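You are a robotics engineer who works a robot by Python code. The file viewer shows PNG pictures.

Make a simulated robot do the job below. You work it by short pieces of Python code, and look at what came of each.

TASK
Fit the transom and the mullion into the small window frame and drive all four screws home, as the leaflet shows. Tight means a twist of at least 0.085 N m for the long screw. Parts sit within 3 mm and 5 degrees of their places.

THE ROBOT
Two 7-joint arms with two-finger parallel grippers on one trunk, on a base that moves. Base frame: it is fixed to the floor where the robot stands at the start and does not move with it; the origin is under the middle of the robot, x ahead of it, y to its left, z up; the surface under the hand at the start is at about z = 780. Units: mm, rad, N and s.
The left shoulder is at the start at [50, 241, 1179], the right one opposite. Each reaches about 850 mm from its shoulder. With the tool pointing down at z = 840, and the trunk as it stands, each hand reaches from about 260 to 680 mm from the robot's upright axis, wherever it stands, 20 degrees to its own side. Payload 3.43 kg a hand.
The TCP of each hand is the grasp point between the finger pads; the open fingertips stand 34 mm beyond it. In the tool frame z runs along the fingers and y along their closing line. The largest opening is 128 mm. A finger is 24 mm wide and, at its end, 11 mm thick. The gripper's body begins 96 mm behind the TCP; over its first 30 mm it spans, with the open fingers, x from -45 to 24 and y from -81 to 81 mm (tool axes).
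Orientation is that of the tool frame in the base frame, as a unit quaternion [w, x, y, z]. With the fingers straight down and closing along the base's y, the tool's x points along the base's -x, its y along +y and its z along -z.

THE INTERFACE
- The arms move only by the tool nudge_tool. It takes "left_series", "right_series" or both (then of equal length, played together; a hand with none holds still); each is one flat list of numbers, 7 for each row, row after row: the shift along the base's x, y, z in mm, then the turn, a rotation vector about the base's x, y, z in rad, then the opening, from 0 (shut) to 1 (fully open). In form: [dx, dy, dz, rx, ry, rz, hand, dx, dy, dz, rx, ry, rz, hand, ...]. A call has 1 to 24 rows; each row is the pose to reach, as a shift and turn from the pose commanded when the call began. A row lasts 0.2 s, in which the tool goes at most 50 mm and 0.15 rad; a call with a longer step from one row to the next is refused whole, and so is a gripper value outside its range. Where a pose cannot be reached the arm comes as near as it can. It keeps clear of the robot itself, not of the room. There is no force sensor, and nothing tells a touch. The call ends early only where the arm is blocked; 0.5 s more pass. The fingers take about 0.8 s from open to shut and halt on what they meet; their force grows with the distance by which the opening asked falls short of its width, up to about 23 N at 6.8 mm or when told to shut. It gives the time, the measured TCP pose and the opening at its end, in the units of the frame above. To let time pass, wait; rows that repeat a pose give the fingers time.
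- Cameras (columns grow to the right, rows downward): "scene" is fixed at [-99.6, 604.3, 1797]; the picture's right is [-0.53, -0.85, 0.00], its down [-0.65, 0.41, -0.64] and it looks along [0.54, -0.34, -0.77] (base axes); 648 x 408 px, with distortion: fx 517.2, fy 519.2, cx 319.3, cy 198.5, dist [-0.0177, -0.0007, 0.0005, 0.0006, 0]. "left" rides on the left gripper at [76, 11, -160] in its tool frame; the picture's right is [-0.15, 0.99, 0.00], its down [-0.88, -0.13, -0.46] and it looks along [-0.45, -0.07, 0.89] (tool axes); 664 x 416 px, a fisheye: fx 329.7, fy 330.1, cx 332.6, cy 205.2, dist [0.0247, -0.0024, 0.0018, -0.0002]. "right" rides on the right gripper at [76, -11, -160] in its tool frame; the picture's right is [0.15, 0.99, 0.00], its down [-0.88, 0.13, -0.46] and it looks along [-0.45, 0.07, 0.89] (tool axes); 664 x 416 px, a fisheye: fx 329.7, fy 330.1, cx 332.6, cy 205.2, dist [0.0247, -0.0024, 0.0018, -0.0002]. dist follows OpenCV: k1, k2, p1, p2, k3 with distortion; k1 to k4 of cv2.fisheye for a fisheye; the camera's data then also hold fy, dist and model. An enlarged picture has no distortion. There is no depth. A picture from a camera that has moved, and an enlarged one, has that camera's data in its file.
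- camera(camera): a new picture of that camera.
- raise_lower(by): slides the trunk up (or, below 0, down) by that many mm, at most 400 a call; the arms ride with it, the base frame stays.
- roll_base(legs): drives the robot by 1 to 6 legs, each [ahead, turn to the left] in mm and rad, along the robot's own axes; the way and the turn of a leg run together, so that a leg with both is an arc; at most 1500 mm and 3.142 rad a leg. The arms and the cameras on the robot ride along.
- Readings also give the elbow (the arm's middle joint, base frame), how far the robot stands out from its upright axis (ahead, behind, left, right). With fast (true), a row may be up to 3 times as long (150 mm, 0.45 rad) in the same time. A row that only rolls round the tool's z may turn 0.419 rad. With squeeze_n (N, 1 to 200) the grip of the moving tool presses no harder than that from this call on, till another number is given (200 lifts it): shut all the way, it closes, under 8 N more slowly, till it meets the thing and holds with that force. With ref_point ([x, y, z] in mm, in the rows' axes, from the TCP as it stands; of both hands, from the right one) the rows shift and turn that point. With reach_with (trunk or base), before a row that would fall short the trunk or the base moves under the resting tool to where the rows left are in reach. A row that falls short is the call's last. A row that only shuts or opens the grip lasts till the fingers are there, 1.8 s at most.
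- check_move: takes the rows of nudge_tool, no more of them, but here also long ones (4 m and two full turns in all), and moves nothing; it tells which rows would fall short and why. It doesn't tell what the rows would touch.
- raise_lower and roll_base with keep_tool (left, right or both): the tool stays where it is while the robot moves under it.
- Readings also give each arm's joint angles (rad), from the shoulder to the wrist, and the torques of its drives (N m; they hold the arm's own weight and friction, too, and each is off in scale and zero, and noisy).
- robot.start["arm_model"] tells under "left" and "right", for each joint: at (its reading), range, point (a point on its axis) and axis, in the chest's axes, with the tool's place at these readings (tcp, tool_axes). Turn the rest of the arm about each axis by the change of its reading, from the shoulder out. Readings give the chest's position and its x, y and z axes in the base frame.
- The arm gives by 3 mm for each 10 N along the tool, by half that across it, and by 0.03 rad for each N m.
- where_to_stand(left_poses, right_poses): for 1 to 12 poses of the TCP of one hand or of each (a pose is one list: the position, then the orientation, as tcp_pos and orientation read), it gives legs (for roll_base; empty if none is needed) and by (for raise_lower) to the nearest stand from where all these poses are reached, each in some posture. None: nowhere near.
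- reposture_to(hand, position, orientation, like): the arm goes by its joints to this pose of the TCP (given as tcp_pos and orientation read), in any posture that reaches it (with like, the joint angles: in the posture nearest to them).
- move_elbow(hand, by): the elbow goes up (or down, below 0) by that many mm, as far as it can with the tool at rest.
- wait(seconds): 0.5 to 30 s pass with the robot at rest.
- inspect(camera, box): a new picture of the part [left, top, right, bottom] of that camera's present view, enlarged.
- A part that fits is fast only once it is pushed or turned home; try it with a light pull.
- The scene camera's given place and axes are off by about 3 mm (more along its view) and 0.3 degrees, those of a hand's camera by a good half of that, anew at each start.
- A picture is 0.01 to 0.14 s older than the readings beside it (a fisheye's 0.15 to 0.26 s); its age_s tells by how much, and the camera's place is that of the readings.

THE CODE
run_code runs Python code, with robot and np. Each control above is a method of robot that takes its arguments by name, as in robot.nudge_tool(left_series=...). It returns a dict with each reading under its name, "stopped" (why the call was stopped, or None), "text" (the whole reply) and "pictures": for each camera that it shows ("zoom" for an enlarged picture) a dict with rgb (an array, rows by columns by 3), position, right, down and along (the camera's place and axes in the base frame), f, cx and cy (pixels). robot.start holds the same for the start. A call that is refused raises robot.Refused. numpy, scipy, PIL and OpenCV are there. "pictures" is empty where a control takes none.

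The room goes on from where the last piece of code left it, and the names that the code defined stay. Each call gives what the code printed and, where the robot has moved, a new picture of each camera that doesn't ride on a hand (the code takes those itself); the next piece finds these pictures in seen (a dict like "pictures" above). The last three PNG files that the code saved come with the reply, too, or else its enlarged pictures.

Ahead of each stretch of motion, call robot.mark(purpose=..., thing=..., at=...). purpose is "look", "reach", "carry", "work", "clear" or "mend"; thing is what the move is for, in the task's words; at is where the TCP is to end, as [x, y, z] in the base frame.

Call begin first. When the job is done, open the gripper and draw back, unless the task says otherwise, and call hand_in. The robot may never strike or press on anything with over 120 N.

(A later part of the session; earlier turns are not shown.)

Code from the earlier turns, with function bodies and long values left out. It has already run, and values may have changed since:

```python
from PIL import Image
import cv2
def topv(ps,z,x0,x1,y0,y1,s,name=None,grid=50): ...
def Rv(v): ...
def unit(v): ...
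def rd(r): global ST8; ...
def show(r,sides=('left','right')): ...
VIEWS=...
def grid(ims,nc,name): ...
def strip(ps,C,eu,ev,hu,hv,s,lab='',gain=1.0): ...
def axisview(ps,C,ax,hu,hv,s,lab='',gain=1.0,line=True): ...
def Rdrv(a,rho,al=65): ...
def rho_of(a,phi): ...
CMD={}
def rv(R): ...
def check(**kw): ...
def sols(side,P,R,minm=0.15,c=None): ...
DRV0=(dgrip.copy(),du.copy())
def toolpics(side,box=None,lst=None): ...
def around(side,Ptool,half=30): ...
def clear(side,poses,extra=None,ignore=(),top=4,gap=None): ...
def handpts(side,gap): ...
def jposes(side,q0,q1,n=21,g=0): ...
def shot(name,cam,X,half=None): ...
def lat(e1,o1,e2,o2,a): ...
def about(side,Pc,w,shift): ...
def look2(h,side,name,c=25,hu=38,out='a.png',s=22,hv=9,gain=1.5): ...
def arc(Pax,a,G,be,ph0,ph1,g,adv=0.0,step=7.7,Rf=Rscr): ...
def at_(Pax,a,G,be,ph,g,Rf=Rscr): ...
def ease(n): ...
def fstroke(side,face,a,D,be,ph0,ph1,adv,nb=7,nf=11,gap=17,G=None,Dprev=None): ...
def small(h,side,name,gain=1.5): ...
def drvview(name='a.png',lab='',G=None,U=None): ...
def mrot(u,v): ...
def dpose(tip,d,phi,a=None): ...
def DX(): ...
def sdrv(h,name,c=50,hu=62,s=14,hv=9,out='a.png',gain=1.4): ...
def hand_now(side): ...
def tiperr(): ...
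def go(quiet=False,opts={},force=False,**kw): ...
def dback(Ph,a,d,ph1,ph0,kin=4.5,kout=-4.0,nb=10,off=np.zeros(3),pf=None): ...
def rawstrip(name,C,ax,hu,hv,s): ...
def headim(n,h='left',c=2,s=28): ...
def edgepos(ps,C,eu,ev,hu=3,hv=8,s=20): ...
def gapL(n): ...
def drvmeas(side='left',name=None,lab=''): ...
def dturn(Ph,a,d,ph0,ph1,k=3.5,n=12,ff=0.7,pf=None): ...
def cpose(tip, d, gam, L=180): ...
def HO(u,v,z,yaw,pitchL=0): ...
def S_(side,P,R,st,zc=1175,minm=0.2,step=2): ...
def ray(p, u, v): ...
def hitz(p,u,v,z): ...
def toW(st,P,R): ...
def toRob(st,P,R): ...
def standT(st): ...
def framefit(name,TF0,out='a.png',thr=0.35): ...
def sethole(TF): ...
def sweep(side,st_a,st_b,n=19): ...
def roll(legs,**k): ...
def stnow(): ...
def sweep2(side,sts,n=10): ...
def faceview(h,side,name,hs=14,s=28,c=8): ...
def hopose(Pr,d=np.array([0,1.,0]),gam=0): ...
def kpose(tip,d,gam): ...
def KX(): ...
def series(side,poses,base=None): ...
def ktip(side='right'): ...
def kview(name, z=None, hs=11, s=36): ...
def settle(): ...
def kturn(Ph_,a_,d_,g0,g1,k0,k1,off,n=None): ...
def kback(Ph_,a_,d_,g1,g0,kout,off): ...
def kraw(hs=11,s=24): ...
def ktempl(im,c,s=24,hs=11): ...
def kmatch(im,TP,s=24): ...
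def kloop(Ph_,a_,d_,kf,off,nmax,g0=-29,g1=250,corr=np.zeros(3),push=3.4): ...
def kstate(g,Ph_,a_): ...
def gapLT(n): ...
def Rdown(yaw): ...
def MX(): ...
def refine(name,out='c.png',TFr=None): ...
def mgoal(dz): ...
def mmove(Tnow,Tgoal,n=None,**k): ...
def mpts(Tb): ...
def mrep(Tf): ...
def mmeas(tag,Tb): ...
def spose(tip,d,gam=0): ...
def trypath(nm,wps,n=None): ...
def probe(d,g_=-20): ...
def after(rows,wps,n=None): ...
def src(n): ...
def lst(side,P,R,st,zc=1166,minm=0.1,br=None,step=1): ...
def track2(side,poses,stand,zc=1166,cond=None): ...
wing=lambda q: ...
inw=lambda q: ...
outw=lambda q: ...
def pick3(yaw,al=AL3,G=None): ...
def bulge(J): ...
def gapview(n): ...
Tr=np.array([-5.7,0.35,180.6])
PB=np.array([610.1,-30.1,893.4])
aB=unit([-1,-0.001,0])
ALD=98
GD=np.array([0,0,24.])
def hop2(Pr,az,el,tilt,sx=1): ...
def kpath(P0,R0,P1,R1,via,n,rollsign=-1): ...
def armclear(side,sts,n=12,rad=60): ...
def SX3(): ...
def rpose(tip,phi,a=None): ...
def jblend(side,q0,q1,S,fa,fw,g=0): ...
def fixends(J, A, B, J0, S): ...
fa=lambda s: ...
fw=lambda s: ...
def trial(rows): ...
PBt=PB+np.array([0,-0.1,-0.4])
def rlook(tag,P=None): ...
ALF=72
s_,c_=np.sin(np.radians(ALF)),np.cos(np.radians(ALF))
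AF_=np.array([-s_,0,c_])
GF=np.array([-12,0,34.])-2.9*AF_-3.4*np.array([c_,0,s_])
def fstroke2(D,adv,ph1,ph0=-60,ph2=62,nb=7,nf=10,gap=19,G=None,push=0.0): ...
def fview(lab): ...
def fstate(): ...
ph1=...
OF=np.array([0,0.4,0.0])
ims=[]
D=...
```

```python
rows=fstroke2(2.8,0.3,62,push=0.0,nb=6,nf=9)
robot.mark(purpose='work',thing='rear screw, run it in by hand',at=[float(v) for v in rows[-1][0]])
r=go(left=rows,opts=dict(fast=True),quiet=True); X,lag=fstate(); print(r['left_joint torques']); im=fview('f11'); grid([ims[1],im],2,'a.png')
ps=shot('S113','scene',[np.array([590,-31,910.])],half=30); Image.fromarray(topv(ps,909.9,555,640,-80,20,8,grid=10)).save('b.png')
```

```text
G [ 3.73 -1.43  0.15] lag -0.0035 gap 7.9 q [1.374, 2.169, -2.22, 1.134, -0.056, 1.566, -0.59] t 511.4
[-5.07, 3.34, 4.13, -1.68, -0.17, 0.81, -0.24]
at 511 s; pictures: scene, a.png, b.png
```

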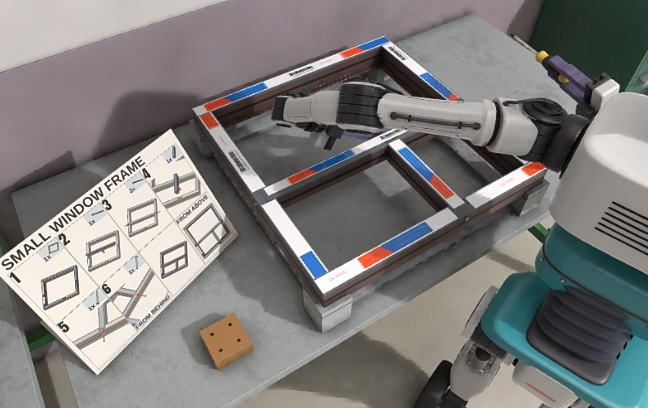

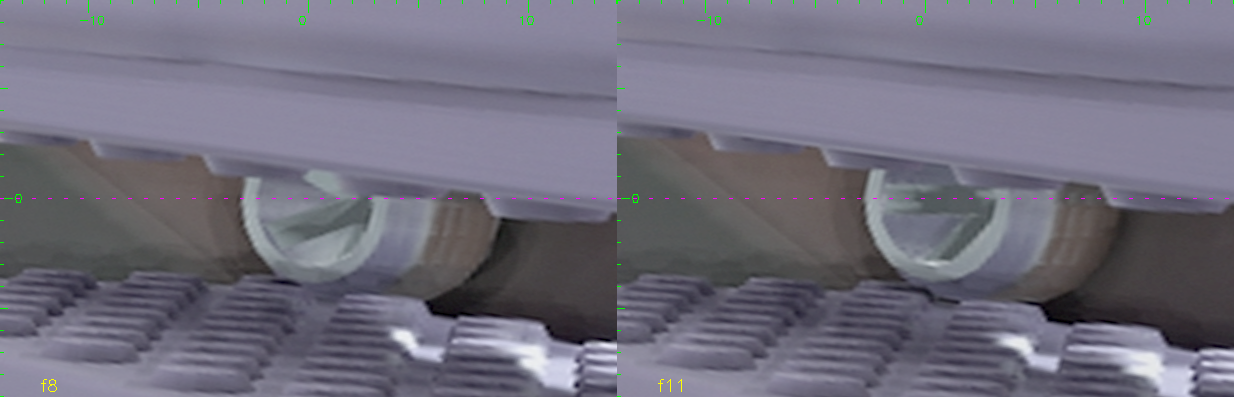

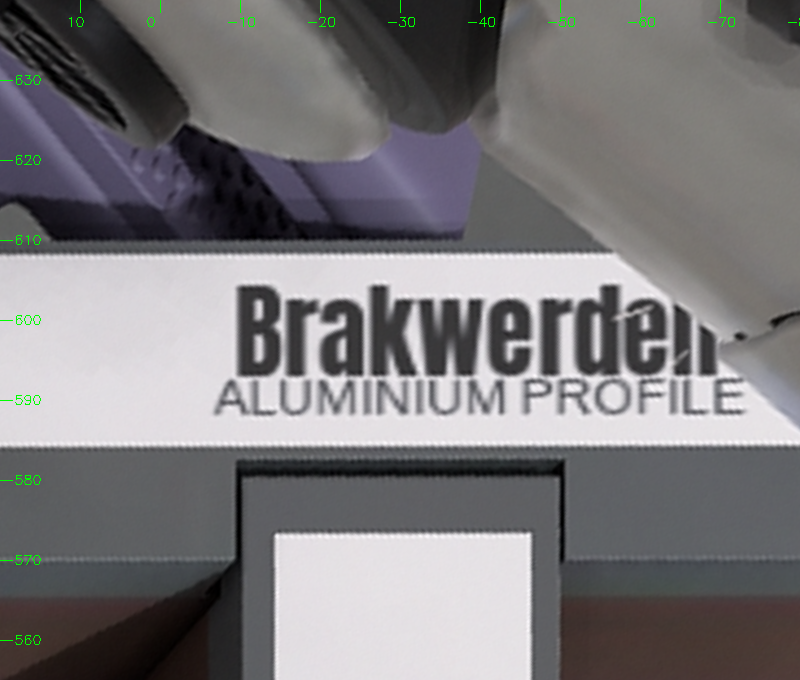

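```python
HR=hand_now('right'); Ur=unit([-0.023,0.004,1]); Tw=HR[:3,:3]@Tr+HR[:3,3]; Uw=HR[:3,:3]@Ur; print(np.round(Tw,1),np.round(Uw,3),np.round(HR[:3,:3],2))
ps=shot('S114','scene',[Tw-20*Uw,Tw-110*Uw,Tw-170*Uw],half=40)
im,ev=axisview(ps,Tw-100*Uw,Uw,110,30,8,'S114',1.3); print('ev in R tool',np.round(HR[:3,:3].T@ev,2)); Image.fromarray(im).save('a.png')
print(DRV0 if 'DRV0' in globals() else '')
print([k for k in VIEWS if k[0]=='S'][:200])
```

```text
[ 611.4 -408.  1056.7] [ 0.993 -0.118 -0.014] [[-0.13 -0.05  0.99]
 [-0.93 -0.34 -0.14]
 [ 0.34 -0.94 -0.  ]]
ev in R tool [ 0.85 -0.53  0.02]
(array([653.3,  -3.1, 792.5]), array([ 0.1635, -0.9835, -0.0779]))
['S0', 'S2', 'S3', 'S4', 'S5', 'S6', 'S7', 'S8', 'S9', 'S10', 'S11', 'S12', 'S13', 'S14', 'S15', 'S16', 'S17', 'S17b', 'S18', 'S18b', 'S19', 'S19b', 'S20b', 'S21b', 'S22b', 'S23b', 'S23c', 'S25', 'S26', 'S27', 'S28', 'S29', 'S29b', 'S29c', 'S30', 'S31', 'S32', 'S33', 'S34', 'S35', 'S36', 'S37', 'S37b', 'S38_49', 'S38_55', 'S38_61', 'S39', 'S40', 'S40b', 'S41', 'S42', 'S43', 'S44', 'S45b', 'S46', 'S47', 'S48', 'S49', 'S50', 'S51', 'S52', 'S52b', 'S53', 'S53b', 'S54', 'S55', 'S56', 'S58', 'S59', 'S60', 'S61', 'S64', 'S65', 'S66', 'S67', 'S68', 'S69', 'S74', 'S75', 'S75h', 'S76', 'S77', 'S80', 'S81', 'S82', 'S83', 'S84', 'S85', 'S85b', 'S86', 'S87', 'S88', 'S89', 'S90', 'S91', 'S92', 'S93', 'S94', 'S95', 'S96', 'S97', 'S98', 'S99', 'S100', 'S101', 'S102', 'S104', 'S105', 'S107', 'S108', 'S109', 'S110', 'S111', 'S112', 'S113', 'S114']
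at 511 s; pictures: a.png
```

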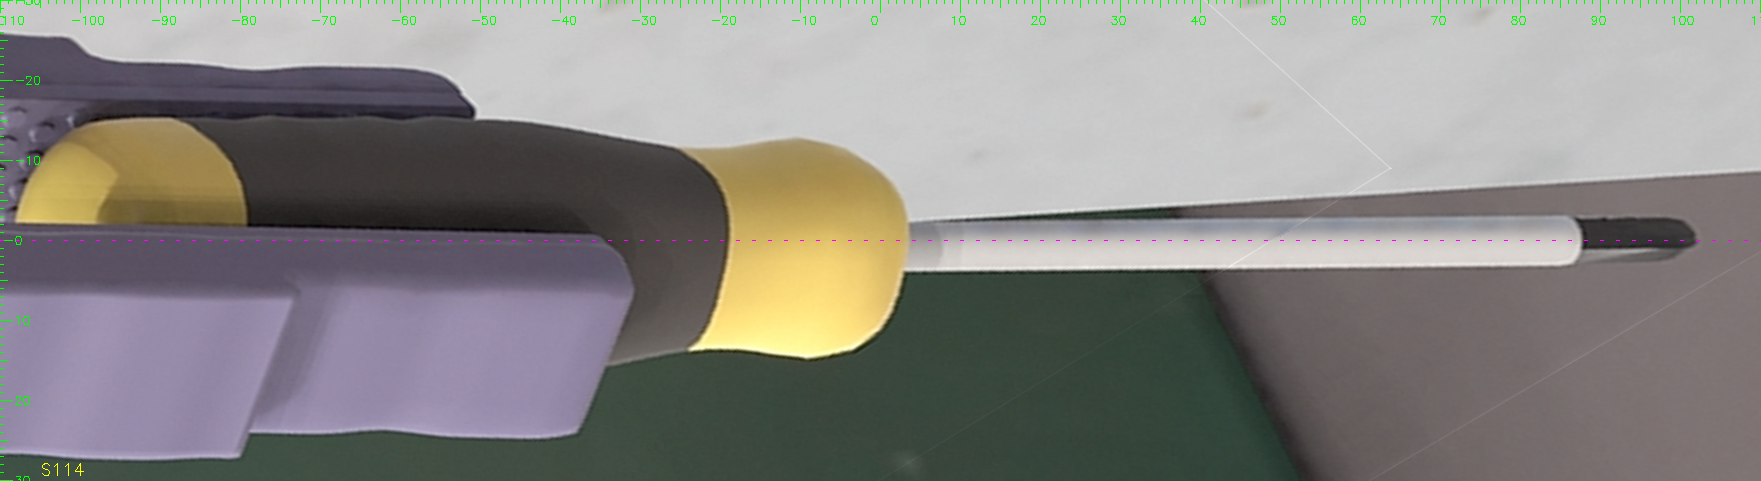

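```python
P,R,_=CMD['left']; o=20/128
robot.mark(purpose='clear',thing='rear screw',at=[float(v) for v in P-4*aB])
r=go(left=[(P,R,o),(P-3.5*aB,R,o),(P-4*aB,R,o)],quiet=True); r=settle()
Hf=PBt-4.3*aB
ps=shot('L115','left',[Hf],half=20); im=strip(ps,Hf,[0,1,0],[0,0,-1],8,8,50,'L115 head face u=+y v=-z',1.5); Image.fromarray(im).save('a.png')
print(np.round(ps[0]['position']-Hf,1))
```

```text
[140.6 128.6  82.4]
at 513 s; pictures: scene, a.png
```

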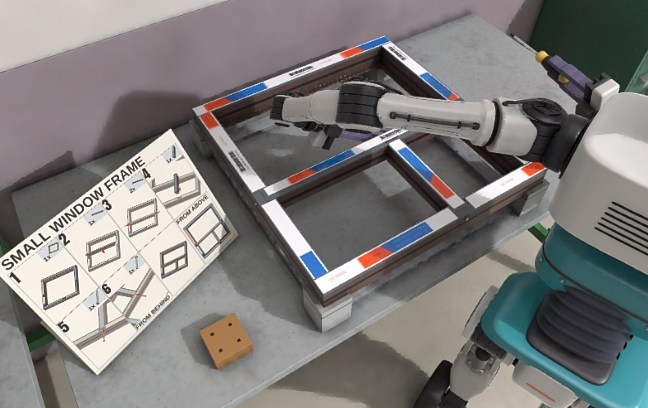

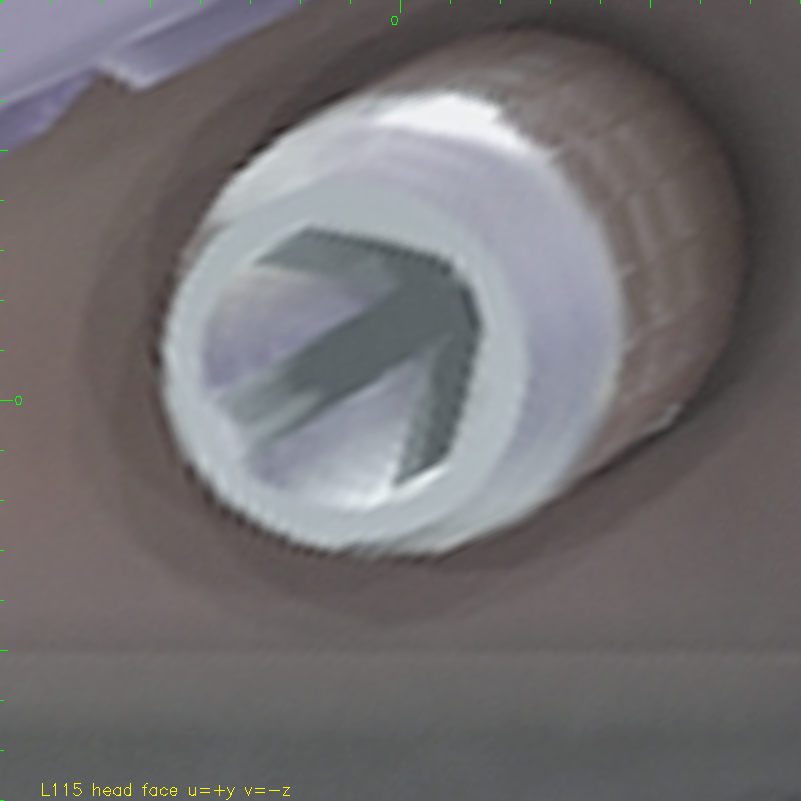

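```python
REC=-31.5
Pr,Rr_,_=CMD['right']; HR=hand_now('right'); RR=HR[:3,:3]; Uw=RR@Ur
Gw=HR[:3,3]+RR@np.array([-1.0,0,21.6]); rho=unit(-RR[:,1]+Uw*(RR[:,1]@Uw)); RLh=Rdrv(Uw,rho,ALD); PLh=Gw-RLh@GD; print(np.round(PLh,1),np.round(RLh,2))
for s in [s for s in sols('left',PLh,RLh,0.2) if s[0][1]>1.6 and s[0][5]>0][::2]: print(np.round(s[0],2),round(s[1],2),round(s[2]))
P0,R0,_=CMD['left']; Ppg=PLh-75*RLh[:,2]
def bez(pts,s):
    pts=[np.array(p,float) for p in pts]
    while len(pts)>1: pts=[(1-s)*a+s*b for a,b in zip(pts[:-1],pts[1:])]
    return pts[0]
def swtw(R0,R1,sign):
    z0,z1=R0[:,2],R1[:,2]; ax=np.cross(z0,z1); sw=unit(ax)*np.arctan2(np.linalg.norm(ax),z0@z1); tw=rv((Rv(sw)@R0).T@R1)[2]
    if tw*sign<0: tw+=2*np.pi*sign
    return sw,tw
sw,tw=swtw(R0,RLh,+1); print(np.degrees(np.linalg.norm(sw)),np.degrees(tw))
def hopath(n,c1,c2,o0=20/128,o1=56/128):
    out=[]
    for s in ease(n):
        u=min(1,s/0.95); t=np.clip((s-0.08)/0.85,0,1); t=t*t*(3-2*t)*0.5+0.5*t
        out.append((bez([P0,c1,c2,Ppg],s),Rv(sw*u)@R0@Rv(np.array([0,0,tw*t])),o0+(o1-o0)*np.clip((s-0.1)*2,0,1)))
    return out
rows=hopath(15,P0+[50,-10,170],Ppg+[60,120,30]); clear('left',rows)
for p in rows: print(np.round(p[0]),np.round(p[1][:,2],2),np.round(p[1][:,0],2))
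check(left=rows+[(PLh,RLh,56/128)])
```

```text
[ 458.2 -381.9 1081.4] [[-0.98  0.11 -0.19]
 [ 0.16  0.93 -0.32]
 [ 0.15 -0.34 -0.93]]
[-0.76  1.75  1.15  2.03 -1.19  1.48 -1.41] 0.4 -96
[-0.21  1.87  0.49  2.03 -1.07  1.32 -1.48] 0.69 -84
[-0.04  2.03  0.23  2.03 -0.93  1.16 -1.59] 0.53 -72
[ 0.01  2.21  0.07  2.03 -0.76  1.03 -1.72] 0.36 -60
42.05787023074407 174.91373453264532
[((8.7, 0), ('finger', 'transom')), ((39.2, 0), ('body', 'transom')), ((49.2, 0), ('finger', 'mullion')), ((76.1, 0), ('neck', 'transom'))]
[641. -10. 926.] [-0.31 -0.82 -0.48] [ 0.95 -0.27 -0.14]
[645. -19. 960.] [-0.3  -0.8  -0.52] [ 0.95 -0.3  -0.09]
[644. -33. 992.] [-0.3  -0.77 -0.57] [ 0.91 -0.4   0.06]
[ 639.  -51. 1021.] [-0.29 -0.74 -0.61] [ 0.82 -0.52  0.24]
[ 630.  -74. 1048.] [-0.28 -0.7  -0.65] [ 0.65 -0.64  0.41]
[ 618. -100. 1073.] [-0.28 -0.66 -0.69] [ 0.4  -0.74  0.55]
[ 603. -128. 1094.] [-0.27 -0.63 -0.73] [ 0.1  -0.77  0.63]
[ 586. -158. 1113.] [-0.26 -0.59 -0.77] [-0.22 -0.74  0.64]
[ 568. -190. 1128.] [-0.25 -0.54 -0.8 ] [-0.51 -0.63  0.58]
[ 549. -222. 1140.] [-0.24 -0.5  -0.83] [-0.74 -0.46  0.49]
[ 530. -255. 1149.] [-0.23 -0.45 -0.86] [-0.89 -0.26  0.37]
[ 512. -286. 1154.] [-0.22 -0.41 -0.89] [-0.96 -0.07  0.26]
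[ 495. -317. 1156.] [-0.2  -0.36 -0.91] [-0.98  0.1   0.18]
[ 479. -345. 1154.] [-0.19 -0.32 -0.93] [-0.98  0.16  0.15]
[ 473. -358. 1151.] [-0.19 -0.32 -0.93] [-0.98  0.16  0.15]
every row is in reach
at 513 s; pictures: scene
```

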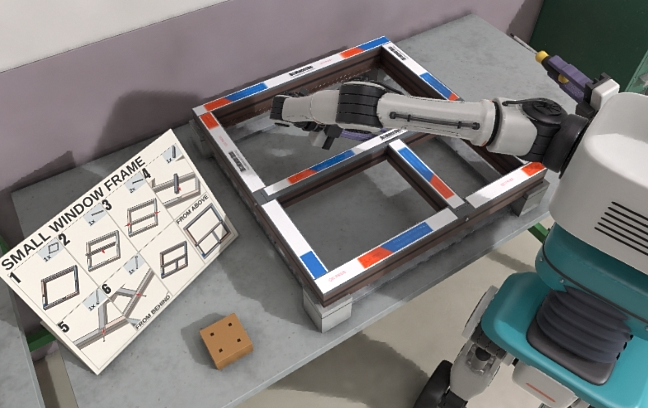

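```python
AD=np.array([-np.sin(np.radians(ALD)),0,np.cos(np.radians(ALD))]); Ud=AD.copy(); Td=GD+159*AD
def dpose2(tip,phi,a=None):
    a=aB if a is None else a; R=Rdrv(a,rho_of(a,phi),ALD)@mrot(AD,Ud).T; return (np.array(tip)-R@Td,R,0)
def backpath(P0,R0,n,tip,phi,c1=None,c2=None):
    P1,R1,_=dpose2(tip,phi); sw,tw=swtw(R0,R1,-1); out=[]
    c1=P0+[40,60,40] if c1 is None else c1; c2=P1+[-20,-30,130] if c2 is None else c2
    for s in ease(n):
        t=np.clip(s/0.85,0,1); t=t*t*(3-2*t)*0.5+0.5*t
        out.append((bez([P0,c1,c2,P1],s),Rv(sw*s)@R0@Rv(np.array([0,0,tw*t])),0))
    return out
bp=backpath(PLh,RLh,15,PB-30*aB+[0,0,10],REC); clear('left',bp,DX(),gap=30)
for p in bp: print(np.round(p[0]),np.round(p[0]+p[1]@Td))
seq=[rows[i] for i in (2,5,7,9,11,14)]+[(PLh,RLh,0)]+[bp[i] for i in (2,4,6,8,11,14)]+[dpose2(PB,p) for p in (REC,0,30,60,20,-20,-42,0,30,60)]
check(left=seq); clear('left',[dpose2(PB-2*aB,p) for p in np.linspace(-42,60,10)],gap=30)
```

```text
[((28.4, 13), ('shaft', 'transom')), ((49.9, 14), ('handle', 'railB')), ((66.6, 12), ('shaft', 'mullion')), ((82.6, 14), ('finger', 'railB'))]
[ 465. -373. 1086.] [ 619. -385. 1058.]
[ 480. -355. 1091.] [ 633. -334. 1059.]
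[ 501. -332. 1093.] [ 644. -272. 1061.]
[ 527. -306. 1092.] [ 646. -206. 1066.]
[ 556. -277. 1088.] [ 638. -143. 1073.]
[ 587. -246. 1081.] [ 621.  -93. 1080.]
[ 620. -215. 1071.] [ 601.  -59. 1083.]
[ 652. -184. 1059.] [ 584.  -43. 1079.]
[ 684. -153. 1045.] [ 575.  -42. 1065.]
[ 714. -125. 1028.] [ 577.  -48. 1042.]
[ 741.  -99. 1008.] [ 589.  -56. 1012.]
[764. -77. 987.] [607. -60. 978.]
[781. -59. 963.] [625. -49. 947.]
[793. -46. 937.] [637. -35. 918.]
[796. -42. 924.] [640. -30. 903.]
left hand would fall short: row 10, 11, 12, 13, 14, 15, 16, 17 (row 10: joint 1, 6 at its end (1 is at the shoulder); short by 68.0 mm and 0.559 rad; another posture of the arm reaches the last pose; with reach_with the robot looks for a place from which the rows are in reach)
[((80.2, 0), ('body', 'railR')), ((85.1, 9), ('finger', 'table')), ((91.6, 9), ('cam', 'railB')), ((99.6, 9), ('body', 'transom'))]
at 513 s; pictures: scene
```

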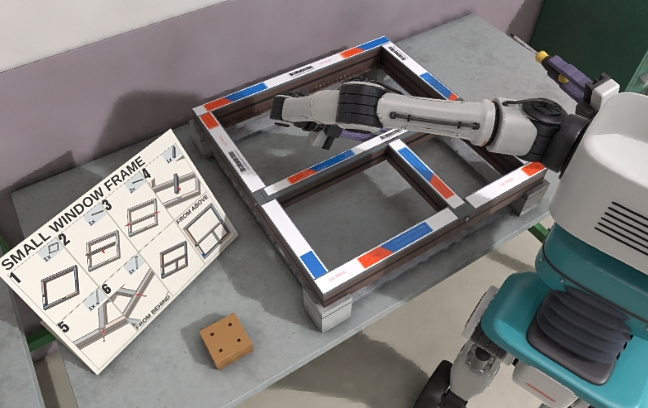

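```python
def tst(seq):
    t=robot.check_move(left_series=series('left',seq))['text']; return 'ok' if 'every row' in t else t[27:150]
outs=[rows[i] for i in (2,5,7,9,11,14)]+[(PLh,RLh,0)]
for ph in (0,20,35):
  for zz in (40,90):
    bp=backpath(PLh,RLh,15,PB-30*aB+[0,0,zz],ph,c2=dpose2(PB-30*aB+[0,0,zz],ph)[0]+[-30,0,70])
    seq=outs+[bp[i] for i in (2,4,6,8,11,14)]+[dpose2(PB-20*aB,ph/2-15),dpose2(PB,REC)]+[dpose2(PB,p) for p in (0,30,60,20,-20,-42,0,30,60)]
    print(ph,zz,tst(seq))
```

```text
0 40 ok
0 90 ok
20 40 ok
20 90 ok
35 40 ok
35 90 ok
at 513 s; pictures: scene
```

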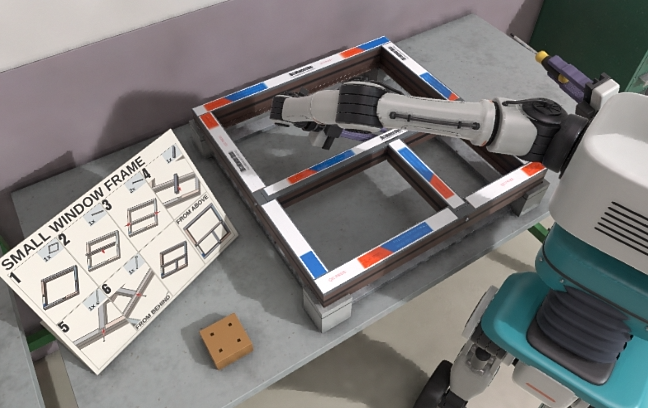

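```python
o=56/128; rows=hopath(16,P0+[50,-10,170],Ppg+[60,120,30]); rows=rows[:-1]+[(Ppg+6*RLh[:,2],RLh,o),(PLh-48*RLh[:,2],RLh,o),(PLh-42*RLh[:,2],RLh,o)]
robot.mark(purpose='reach',thing='screwdriver, from the right hand',at=[float(v) for v in PLh])
r=go(left=rows,opts=dict(fast=True)); r=settle(); show(r)
HL=hand_now('left'); HR=hand_now('right'); Gt=HL[:3,:3].T@(HR[:3,3]+HR[:3,:3]@np.array([-1.0,0,21.6])-HL[:3,3]); print('handle in L tool',np.round(Gt,2))
p=robot.camera(camera='left')['pictures']['left']; Image.fromarray(cv2.resize(p['rgb'],None,fx=2,fy=2,interpolation=cv2.INTER_CUBIC)).save('a.png')
ps=toolpics('left',lst=[around('left',Gt+k*AD,50) for k in (-30,20,70)]); im,ev=axisview(ps,Gt,AD,80,34,10,'L116',1.4); print(ev); Image.fromarray(im).save('b.png')
```

```text
left t 517.7 pos [467.5, -368.9, 1120.6] err [ 1.2 -0.4  0.3] [-0.0047  0.0006  0.0017] gap 56.4 q [1.208, 1.29, -0.538, 1.983, -1.297, 1.852, -1.316] tq [5.9, 3.12, 6.44, -0.62, 0.04, -0.74, -0.17] elbow [575.4, -68.4, 1150.2] chest [22.6, -112.3, 1168.9]
t 518.2 stopped None base [23.6, -112.9, -1.219] chest [22.6, -112.3, 1168.9]
left [467.7, -368.8, 1120.7] [-0.086, 0.068, 0.979, -0.172] gap 56.4 q [1.206, 1.292, -0.536, 1.983, -1.297, 1.852, -1.316] tq [6.13, 2.92, 6.21, -0.32, -0.01, -0.65, -0.14] elbow [575.4, -68.4, 1150.2]
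right [432.9, -387.3, 1058.8] [-0.364, 0.551, -0.445, 0.605] gap 28.8 q [1.463, -0.065, -1.836, 1.777, -0.379, -0.815, -0.038] tq [12.04, -0.64, 8.9, 0.84, -0.93, -0.57, 0.11] elbow [-47.8, -517.1, 1129.4]
handle in L tool [ 0.92  0.27 65.83]
[ 0.0079 -0.9984 -0.056 ]
at 518 s; pictures: scene, a.png, b.png
```

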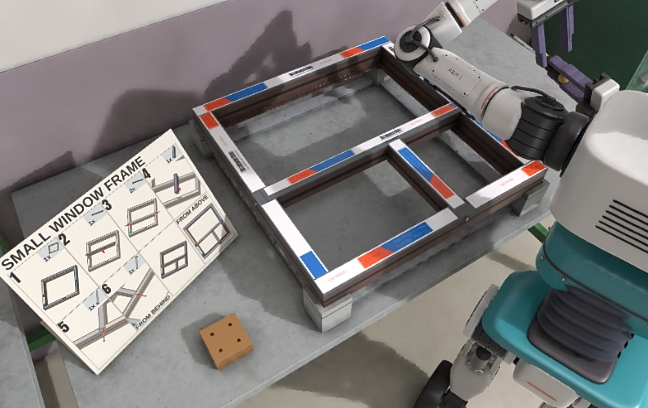

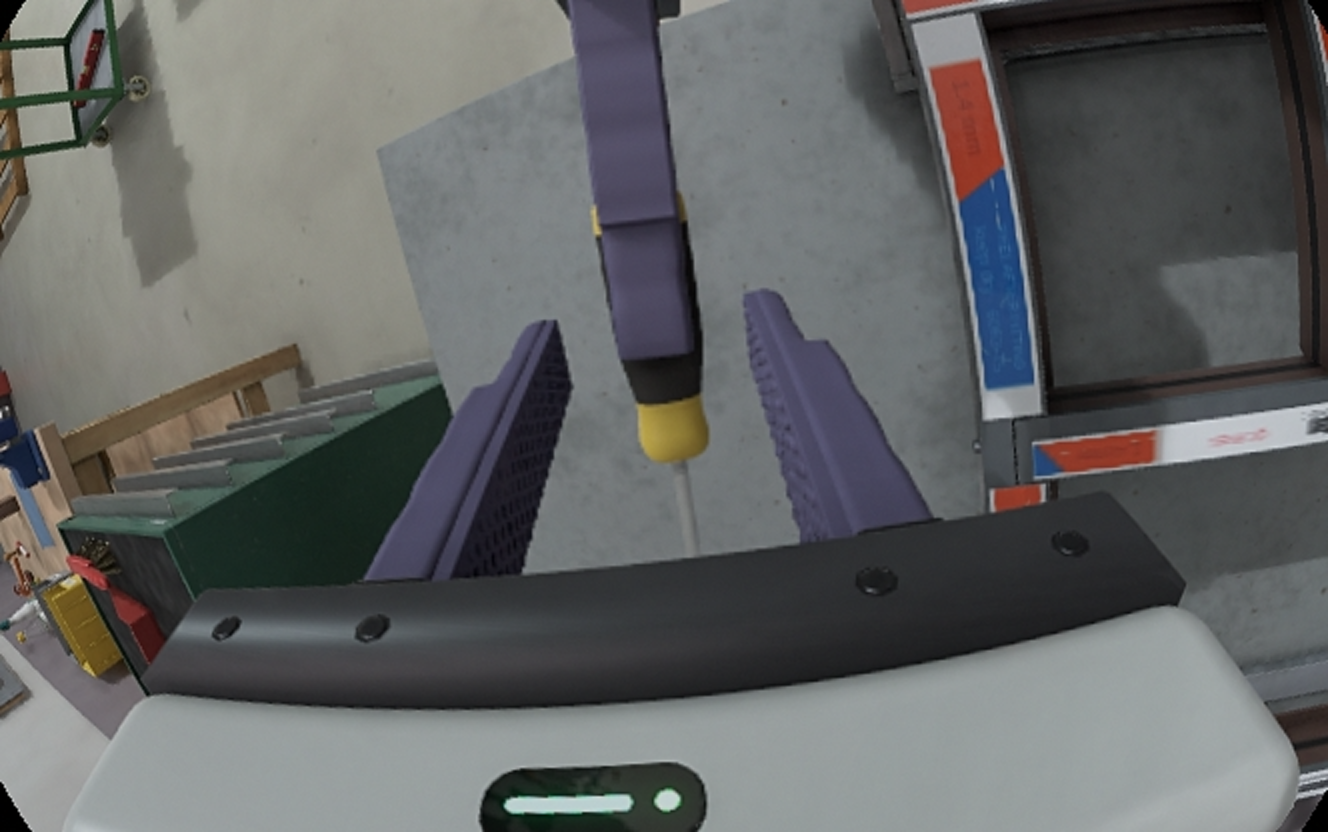

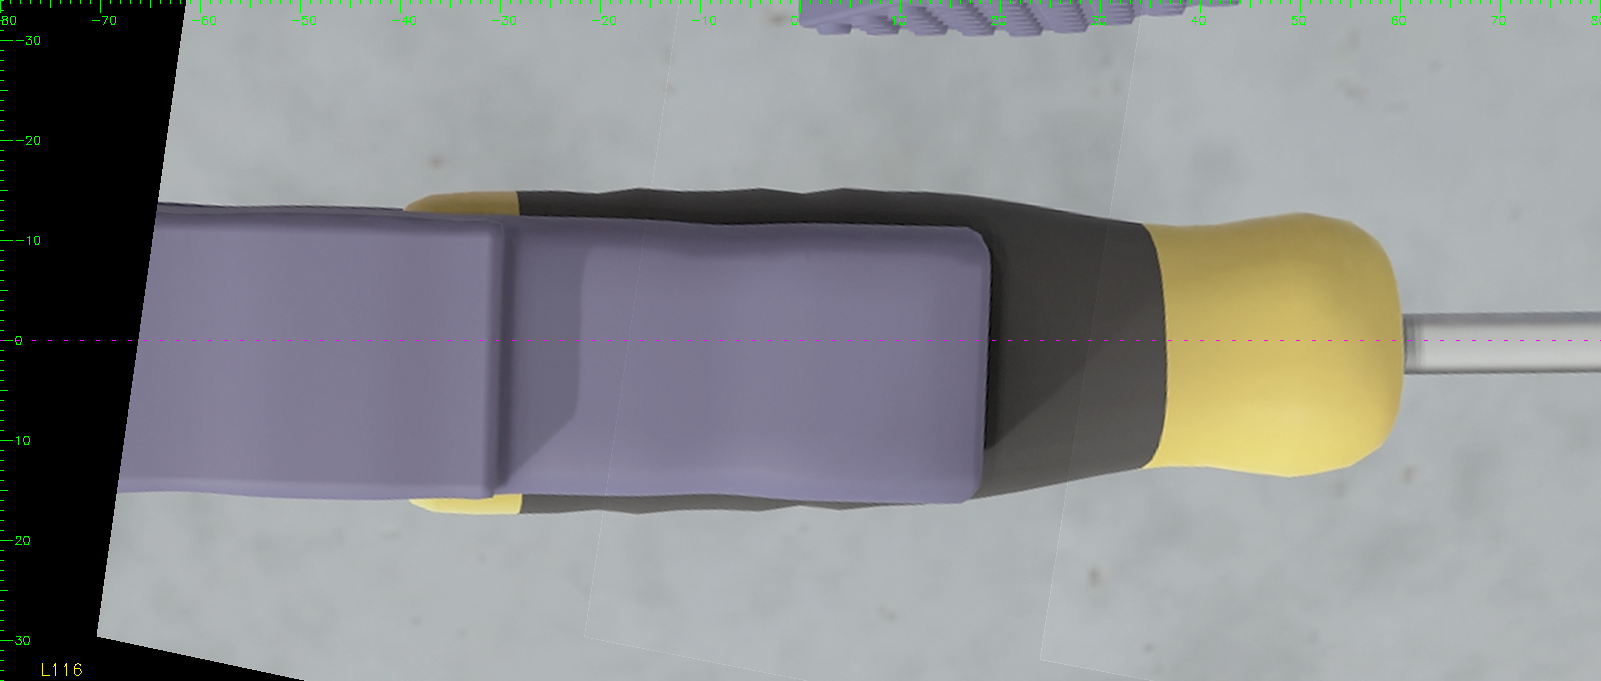

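```python
GD=np.array([0,0,23.5]); Td=GD+159*AD
PLg=PLh+RLh@np.array([0.5,-0.5,0.3])
rows=[(PLg-22*RLh[:,2],RLh,52/128),(PLg-6*RLh[:,2],RLh,48/128),(PLg,RLh,46/128),(PLg,RLh,0)]
robot.mark(purpose='reach',thing='screwdriver, from the right hand',at=[float(v) for v in PLg])
r=go(left=rows); r=settle(); show(r)
HL=hand_now('left'); HR=hand_now('right'); Gt=HL[:3,:3].T@(HR[:3,3]+HR[:3,:3]@np.array([-1.0,0,21.6])-HL[:3,3]); print('handle in L tool',np.round(Gt,2))
ps=toolpics('left',lst=[around('left',GD+k*AD,50) for k in (-30,20,60)]); im,ev=axisview(ps,GD,AD,70,30,10,'L117',1.4); Image.fromarray(im).save('b.png')
pr=robot.camera(camera='right')['pictures']['right']; Image.fromarray(cv2.resize(pr['rgb'],None,fx=2,fy=2,interpolation=cv2.INTER_CUBIC)).save('a.png')
```

```text
left t 520.0 pos [458.7, -382.1, 1080.8] err [ 1.1  0.3 -0.5] [-0.0029  0.0001 -0.0005] gap 32.8 q [1.103, 1.304, -0.569, 2.037, -1.358, 1.731, -1.325] tq [6.38, 3.51, 6.85, 0.03, 0.08, -0.52, -0.15] elbow [577.7, -60.3, 1144.9] chest [22.6, -112.3, 1168.9]
t 520.5 stopped None base [23.6, -112.9, -1.219] chest [22.6, -112.3, 1168.9]
left [458.7, -382.2, 1080.8] [-0.085, 0.069, 0.979, -0.172] gap 32.8 q [1.103, 1.304, -0.569, 2.037, -1.358, 1.731, -1.325] tq [6.31, 3.49, 6.91, -0.04, 0.12, -0.36, -0.14] elbow [577.7, -60.3, 1144.9]
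right [432.0, -386.3, 1059.0] [-0.365, 0.551, -0.444, 0.605] gap 28.8 q [1.463, -0.065, -1.834, 1.777, -0.379, -0.813, -0.038] tq [11.58, 0.84, 8.17, -0.01, -0.68, -0.82, 0.1] elbow [-47.8, -517.1, 1129.4]
handle in L tool [-0.28  0.85 22.54]
at 521 s; pictures: scene, b.png, a.png
```

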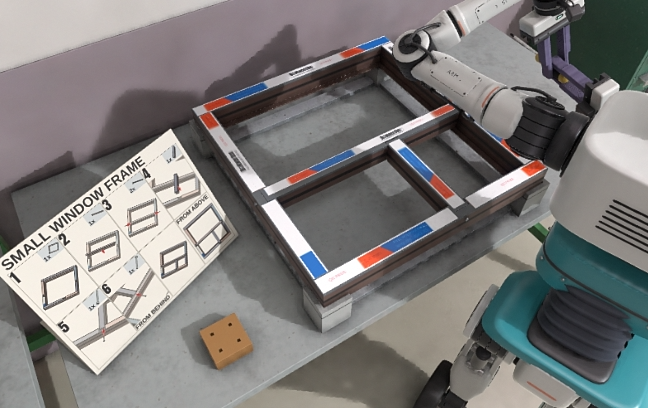

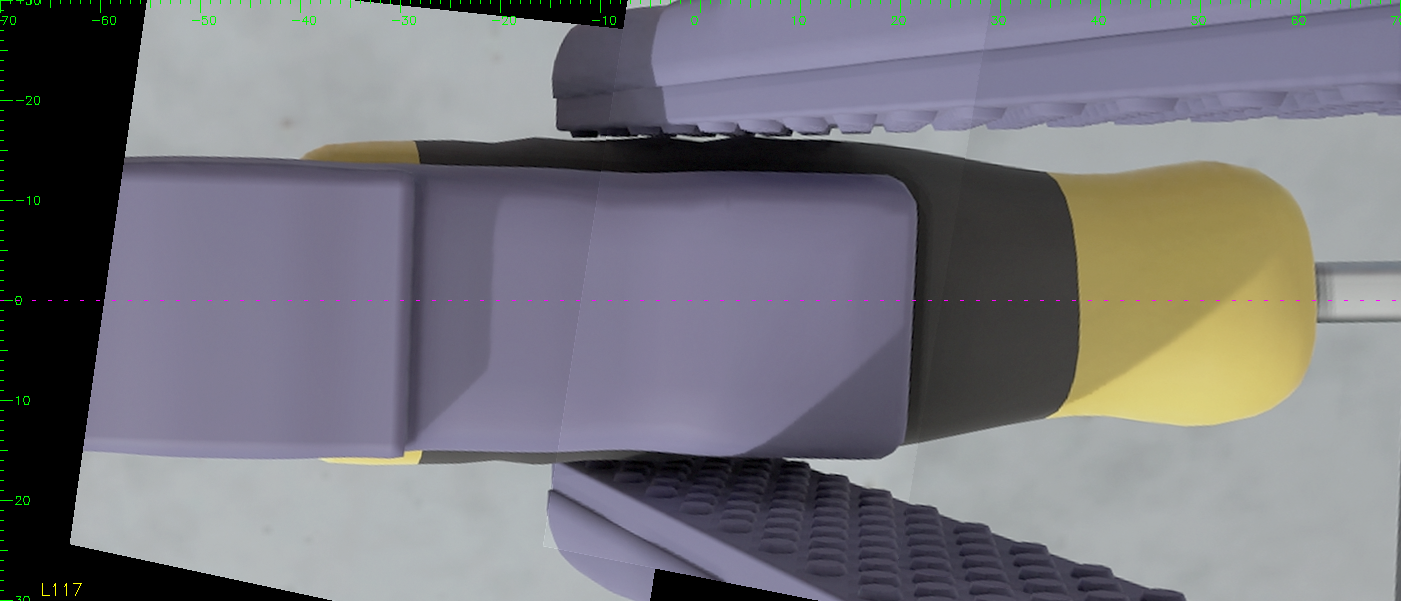

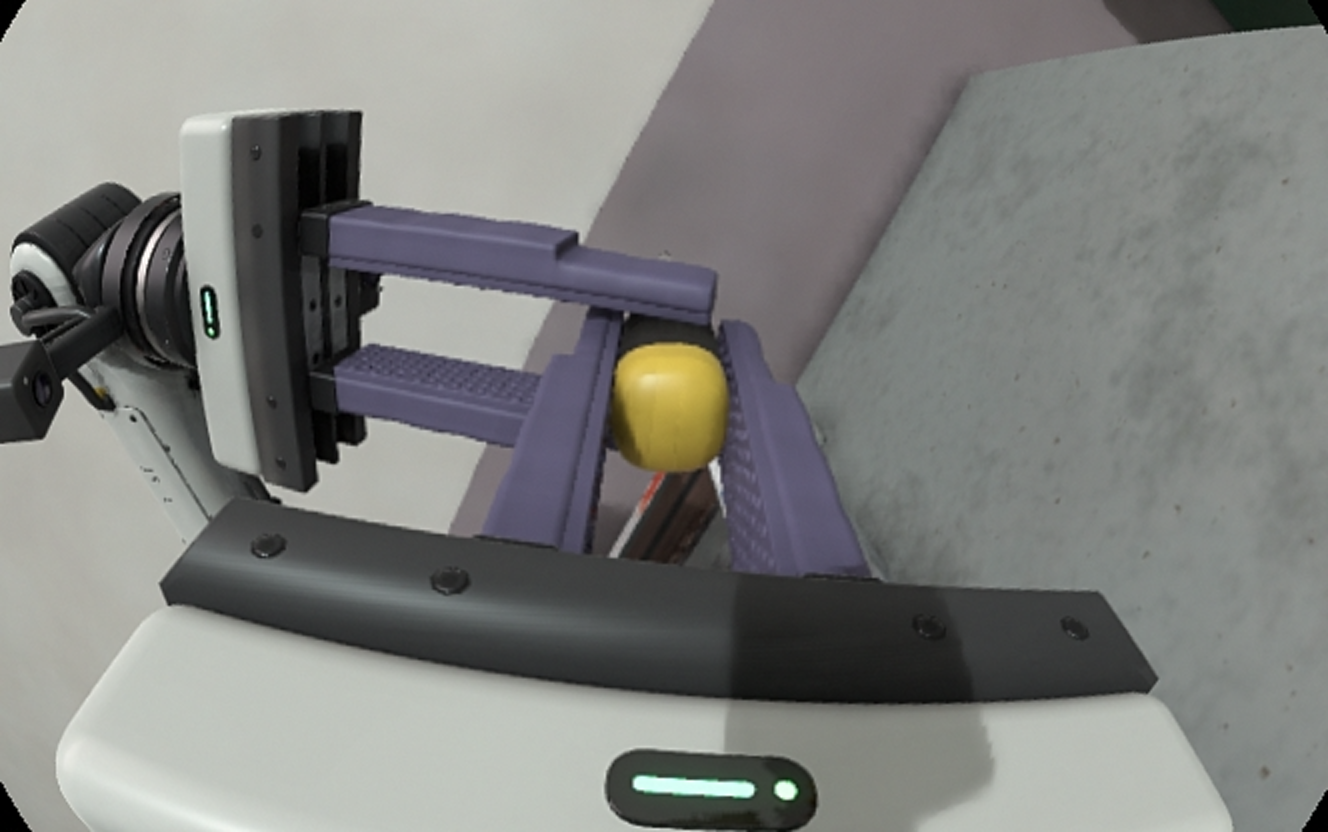

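```python
Pr,RrC,_=CMD['right']; dR=RrC[:,2]; o=50/128
rows=[(Pr,RrC,o)]+[(Pr-k*dR,RrC,o) for k in (12,45,75,85)]
robot.mark(purpose='clear',thing='screwdriver, left in the left hand',at=[float(v) for v in rows[-1][0]])
r=go(right=rows); show(r,('left',))
HL=hand_now('left'); Tw=HL[:3,:3]@Td+HL[:3,3]; Uw=HL[:3,:3]@Ud
ps=shot('S118','scene',[Tw-20*Uw,Tw-110*Uw,Tw-170*Uw],half=40)
im,ev=axisview(ps,Tw-100*Uw,Uw,115,22,8,'S118',1.3); print('scene ev in L tool',np.round(HL[:3,:3].T@ev,2))
pl=toolpics('left',lst=[around('left',GD+k*AD,50) for k in (-30,20,60)]); im2,ev=axisview(pl,GD+59*AD,AD,115,22,8,'L118',1.4); print('L ev',np.round(ev,2))
pr=shot('R118','right',[Tw-20*Uw,Tw-90*Uw],half=40); im3,ev=axisview(pr,Tw-100*Uw,Uw,115,22,8,'R118',1.3); print('R ev in L tool',np.round(HL[:3,:3].T@ev,2))
grid([im,im2,im3],1,'a.png')
```

```text
right t 523.0 pos [349.6, -374.6, 1060.0] err [0.9 1.  1. ] [-0.005   0.0019  0.0028] gap 49.7 q [1.461, 0.133, -1.883, 2.108, -0.422, -0.956, -0.082] tq [10.61, -0.68, 7.79, 1.11, -0.81, -0.53, 0.08] elbow [-103.6, -536.7, 1132.8] chest [23.9, -113.4, 1170.2]
t 523.0 stopped None base [23.6, -112.9, -1.219] chest [23.9, -113.4, 1170.2]
left [458.7, -381.9, 1080.4] [-0.086, 0.068, 0.979, -0.17] gap 32.8 q [1.096, 1.309, -0.571, 2.039, -1.358, 1.724, -1.326] tq [6.64, 3.12, 6.87, -0.17, 0.01, -0.75, -0.13] elbow [577.6, -59.5, 1144.9]
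scene ev in L tool [ 0.07 -0.85 -0.52]
L ev [ 0.01 -1.   -0.07]
R ev in L tool [-0.14 -0.17  0.98]
at 523 s; pictures: scene, a.png
```

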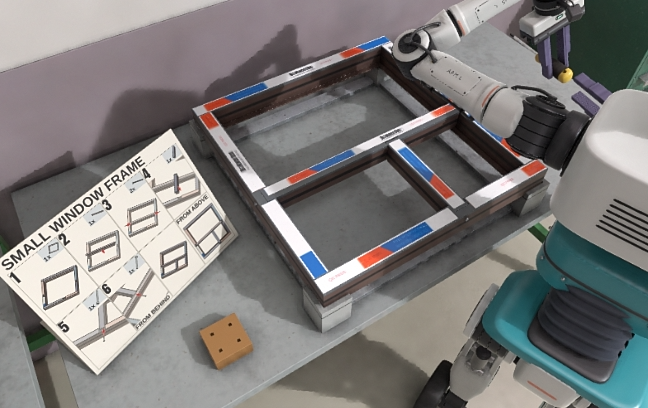

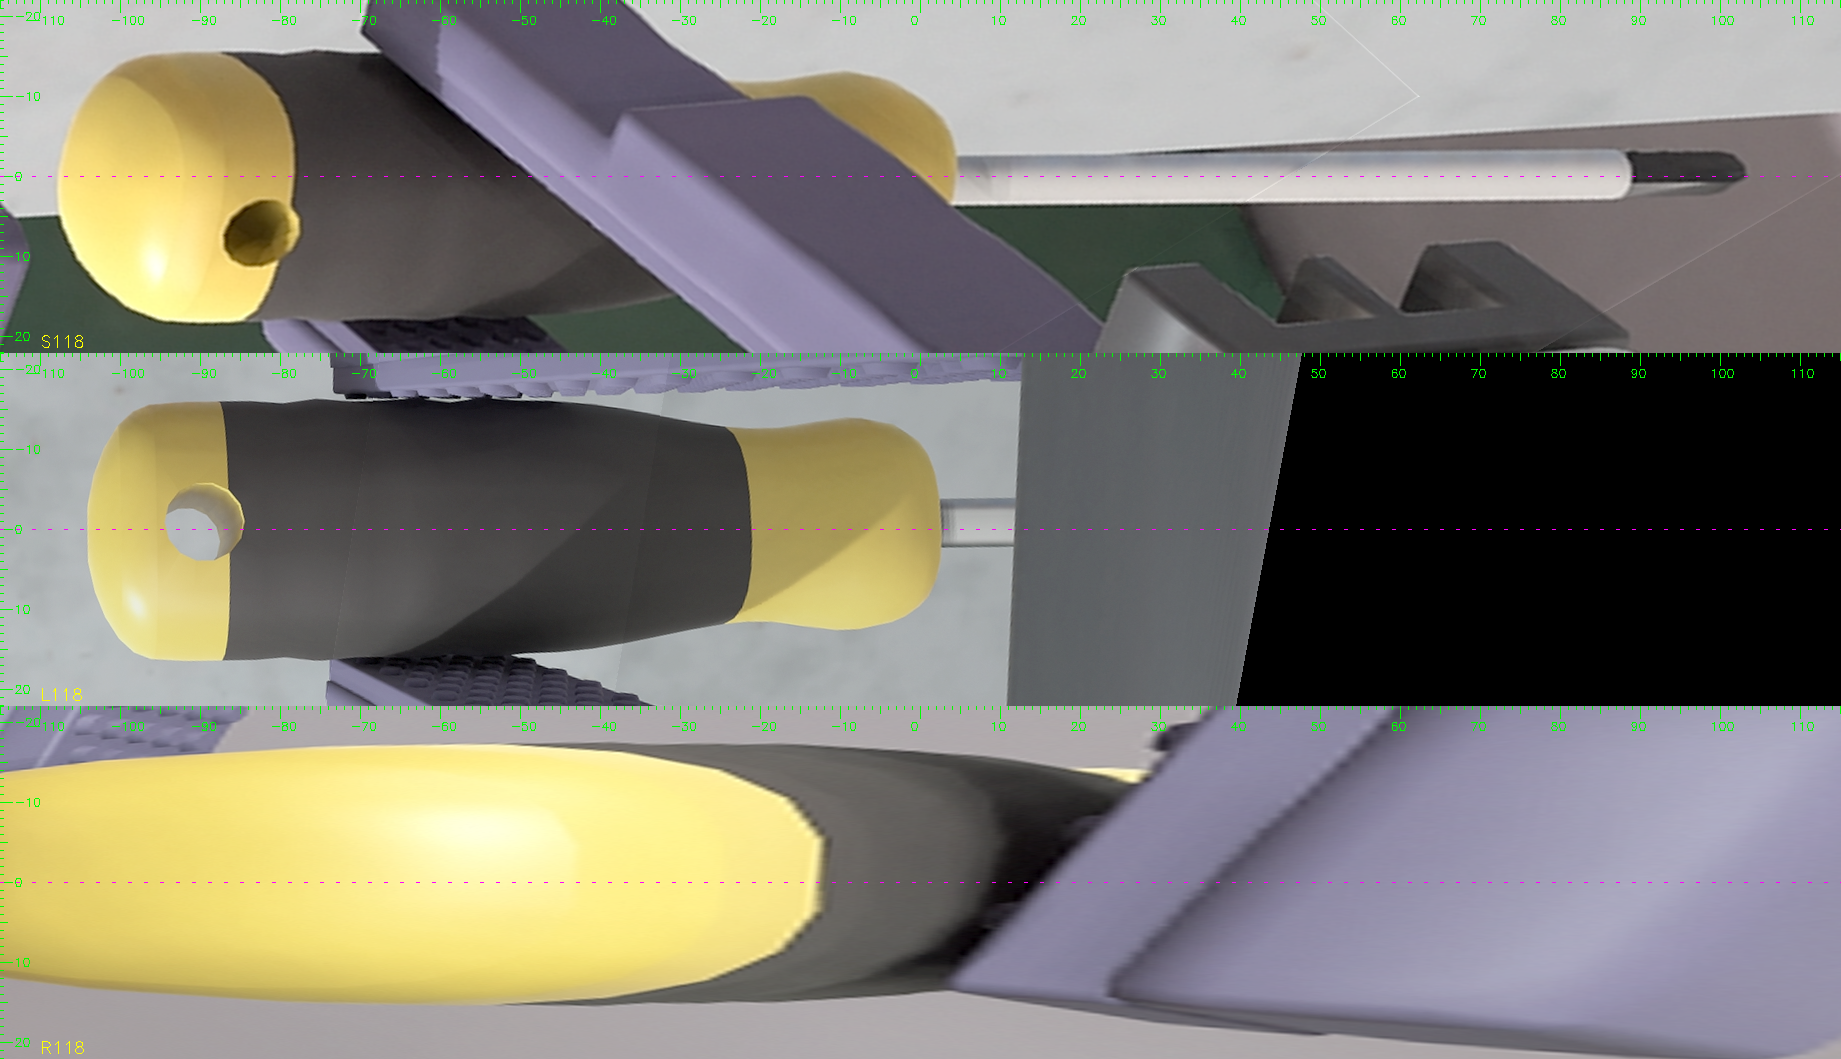

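```python
Ud=unit(AD+[0,0.0105,0]); Td=np.array([0,0.05,22.5])+161*Ud; print(Td)
P0,R0,_=CMD['left']; res={}
strokes=[dpose2(PB,p) for p in (REC,0,30,60,20,-20,-42,0,30,60)]
for ph in (-15,0,20,40):
  for c1o in ([40,60,40],[20,130,40]):
    tipe=PB-30*aB+[0,0,45]; bp=backpath(P0,R0,14,tipe,ph,c1=P0+c1o,c2=dpose2(tipe,ph)[0]+[-30,0,70])
    seq=[bp[i] for i in (0,1,2,3,4,5,6,7,8,9,11,13)]+[dpose2(PB-20*aB,ph/2-15)]+strokes
    print(ph,c1o,tst(seq))
for ph in (REC,15,60):
    print('phi',ph); 
    for s in [s for s in sols('left',*dpose2(PB,ph)[:2],0.15) if s[0][5]>0][::2]: print('   ',np.round(s[0],2),round(s[1],2),round(s[2]))
```

```text
[-159.4244    1.7404    0.0944]
-15 [40, 60, 40] ok
-15 [20, 130, 40] ok
0 [40, 60, 40] ok
0 [20, 130, 40] ok
20 [40, 60, 40] ok
20 [20, 130, 40] ok
40 [40, 60, 40] ok
40 [20, 130, 40] ok
phi -31.5
    [ 2.01  1.79 -2.08  1.47 -2.1   1.83  0.85] 0.18 -90
    [ 1.32  1.75 -1.56  1.47 -1.94  1.7   0.91] 0.31 -78
    [ 0.63  1.79 -1.04  1.47 -1.78  1.56  0.95] 0.44 -66
    [ 0.21  1.88 -0.79  1.47 -1.63  1.42  0.97] 0.58 -54
    [-0.06  1.98 -0.69  1.47 -1.47  1.28  0.97] 0.59 -42
    [-0.26  2.09 -0.68  1.47 -1.31  1.14  0.94] 0.48 -30
    [-0.42  2.19 -0.7   1.47 -1.13  1.01  0.88] 0.37 -18
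    [-0.57  2.3  -0.74  1.47 -0.92  0.88  0.79] 0.27 -6
    [-0.7   2.4  -0.8   1.47 -0.68  0.78  0.66] 0.17 6
    [ 2.51  0.79  2.37  1.47 -0.81  0.83  0.73] 0.19 0
    [ 2.37  0.7   2.31  1.47 -0.54  0.74  0.57] 0.26 12
    [ 2.24  0.61  2.23  1.47 -0.24  0.69  0.37] 0.33 24
    [2.1  0.53 2.15 1.47 0.09 0.68 0.14] 0.42 36
    [ 1.97  0.46  2.05  1.47  0.41  0.71 -0.07] 0.51 48
    [ 1.83  0.4   1.95  1.47  0.7   0.79 -0.25] 0.61 60
    [ 1.69  0.35  1.85  1.47  0.94  0.89 -0.38] 0.72 72
    [ 1.55  0.32  1.74  1.47  1.14  1.02 -0.47] 0.72 84
    [ 1.4   0.31  1.62  1.47  1.32  1.15 -0.52] 0.71 96
    [ 1.26  0.31  1.51  1.47  1.48  1.29 -0.55] 0.71 108
    [ 1.11  0.32  1.4   1.47  1.64  1.43 -0.55] 0.57 120
    [ 0.97  0.36  1.29  1.47  1.79  1.57 -0.53] 0.43 132
    [ 0.83  0.4   1.18  1.47  1.95  1.71 -0.49] 0.3 144
    [ 0.69  0.46  1.08  1.47  2.11  1.84 -0.42] 0.17 156
phi 15
    [ 2.55  2.27 -1.76  1.46 -2.08  1.82  0.38] 0.18 -138
    [ 2.34  2.24 -1.75  1.46 -1.91  1.7   0.44] 0.31 -126
    [ 2.12  2.22 -1.74  1.46 -1.76  1.56  0.47] 0.35 -114
    [ 1.89  2.2  -1.71  1.46 -1.6   1.42  0.49] 0.37 -102
    [ 1.65  2.18 -1.68  1.46 -1.45  1.28  0.48] 0.39 -90
    [ 1.41  2.17 -1.64  1.46 -1.28  1.14  0.45] 0.4 -78
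    [ 1.17  2.16 -1.59  1.46 -1.1   1.01  0.39] 0.4 -66
    [ 0.92  2.16 -1.55  1.46 -0.89  0.89  0.3 ] 0.4 -54
    [ 0.67  2.17 -1.5   1.46 -0.64  0.79  0.16] 0.4 -42
    [ 0.43  2.18 -1.46  1.46 -0.35  0.72 -0.02] 0.39 -30
    [ 0.2   2.2  -1.43  1.46 -0.04  0.7  -0.23] 0.37 -18
    [-0.03  2.22 -1.4   1.46  0.28  0.71 -0.45] 0.35 -6
    [-0.25  2.24 -1.39  1.46  0.58  0.77 -0.64] 0.32 6
    [-0.46  2.27 -1.38  1.46  0.83  0.86 -0.79] 0.3 18
    [-0.67  2.3  -1.38  1.46  1.05  0.98 -0.89] 0.27 30
    [-0.87  2.32 -1.39  1.46  1.24  1.11 -0.96] 0.25 42
    [-0.59  0.88  1.38  1.46 -2.08  1.82  0.38] 0.18 -138
    [-0.8   0.9   1.39  1.46 -1.91  1.7   0.44] 0.31 -126
    [ 2.78  0.89  1.76  1.46  0.71  0.82 -0.72] 0.18 12
    [ 2.57  0.86  1.76  1.46  0.95  0.92 -0.85] 0.39 24
    [ 2.37  0.83  1.76  1.46  1.15  1.04 -0.93] 0.6 36
    [ 2.17  0.81  1.74  1.46  1.33  1.18 -0.98] 0.79 48
    [ 1.98  0.79  1.72  1.46  1.49  1.32 -1.01] 0.69 60
    [ 1.79  0.77  1.7   1.46  1.64  1.46 -1.01] 0.55 72
    [ 1.6   0.75  1.67  1.46  1.8   1.6  -0.99] 0.41 84
    [ 1.41  0.74  1.64  1.46  1.96  1.73 -0.94] 0.28 96
    [ 1.23  0.73  1.6   1.46  2.12  1.86 -0.88] 0.15 108
phi 60
    [ 2.75  2.35 -1.45  0.96 -1.75  1.85 -0.02] 0.16 -162
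    [ 2.62  2.36 -1.54  0.96 -1.56  1.75 -0.01] 0.2 -150
    [ 2.49  2.36 -1.64  0.96 -1.38  1.66 -0.02] 0.21 -138
    [ 2.35  2.35 -1.73  0.96 -1.19  1.56 -0.05] 0.22 -126
    [ 2.22  2.33 -1.82  0.96 -1.01  1.47 -0.1 ] 0.24 -114
    [ 2.08  2.3  -1.91  0.96 -0.81  1.4  -0.16] 0.26 -102
    [ 1.95  2.27 -1.99  0.96 -0.61  1.33 -0.23] 0.3 -90
    [ 1.81  2.23 -2.07  0.96 -0.4   1.29 -0.32] 0.34 -78
    [ 1.68  2.18 -2.15  0.96 -0.19  1.26 -0.42] 0.39 -66
    [ 1.53  2.12 -2.22  0.96  0.03  1.25 -0.52] 0.35 -54
    [ 1.38  2.06 -2.27  0.96  0.24  1.26 -0.62] 0.29 -42
    [ 1.22  2.   -2.32  0.96  0.46  1.3  -0.72] 0.25 -30
    [ 1.04  1.93 -2.34  0.96  0.66  1.35 -0.81] 0.23 -18
    [ 0.83  1.87 -2.32  0.96  0.86  1.42 -0.88] 0.24 -6
    [ 0.56  1.81 -2.25  0.96  1.05  1.5  -0.93] 0.32 6
    [ 0.17  1.75 -2.05  0.96  1.24  1.59 -0.97] 0.42 18
    [-0.38  1.72 -1.7   0.96  1.42  1.68 -1.  ] 0.33 30
    [-0.99  1.73 -1.28  0.96  1.61  1.78 -1.  ] 0.16 42
    [-0.46  0.78  1.64  0.96 -1.65  1.8  -0.02] 0.2 -156
    [-0.59  0.78  1.55  0.96 -1.47  1.7  -0.02] 0.3 -144
    [-0.72  0.79  1.46  0.96 -1.29  1.61 -0.04] 0.4 -132
    [-0.86  0.8   1.37  0.96 -1.1   1.52 -0.07] 0.3 -120
    [-0.99  0.82  1.28  0.96 -0.91  1.43 -0.12] 0.16 -108
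    [ 2.45  1.42  1.66  0.96  1.52  1.73 -1.  ] 0.28 36
    [ 1.89  1.39  2.03  0.96  1.7   1.83 -1.  ] 0.18 48
at 523 s; pictures: scene
```

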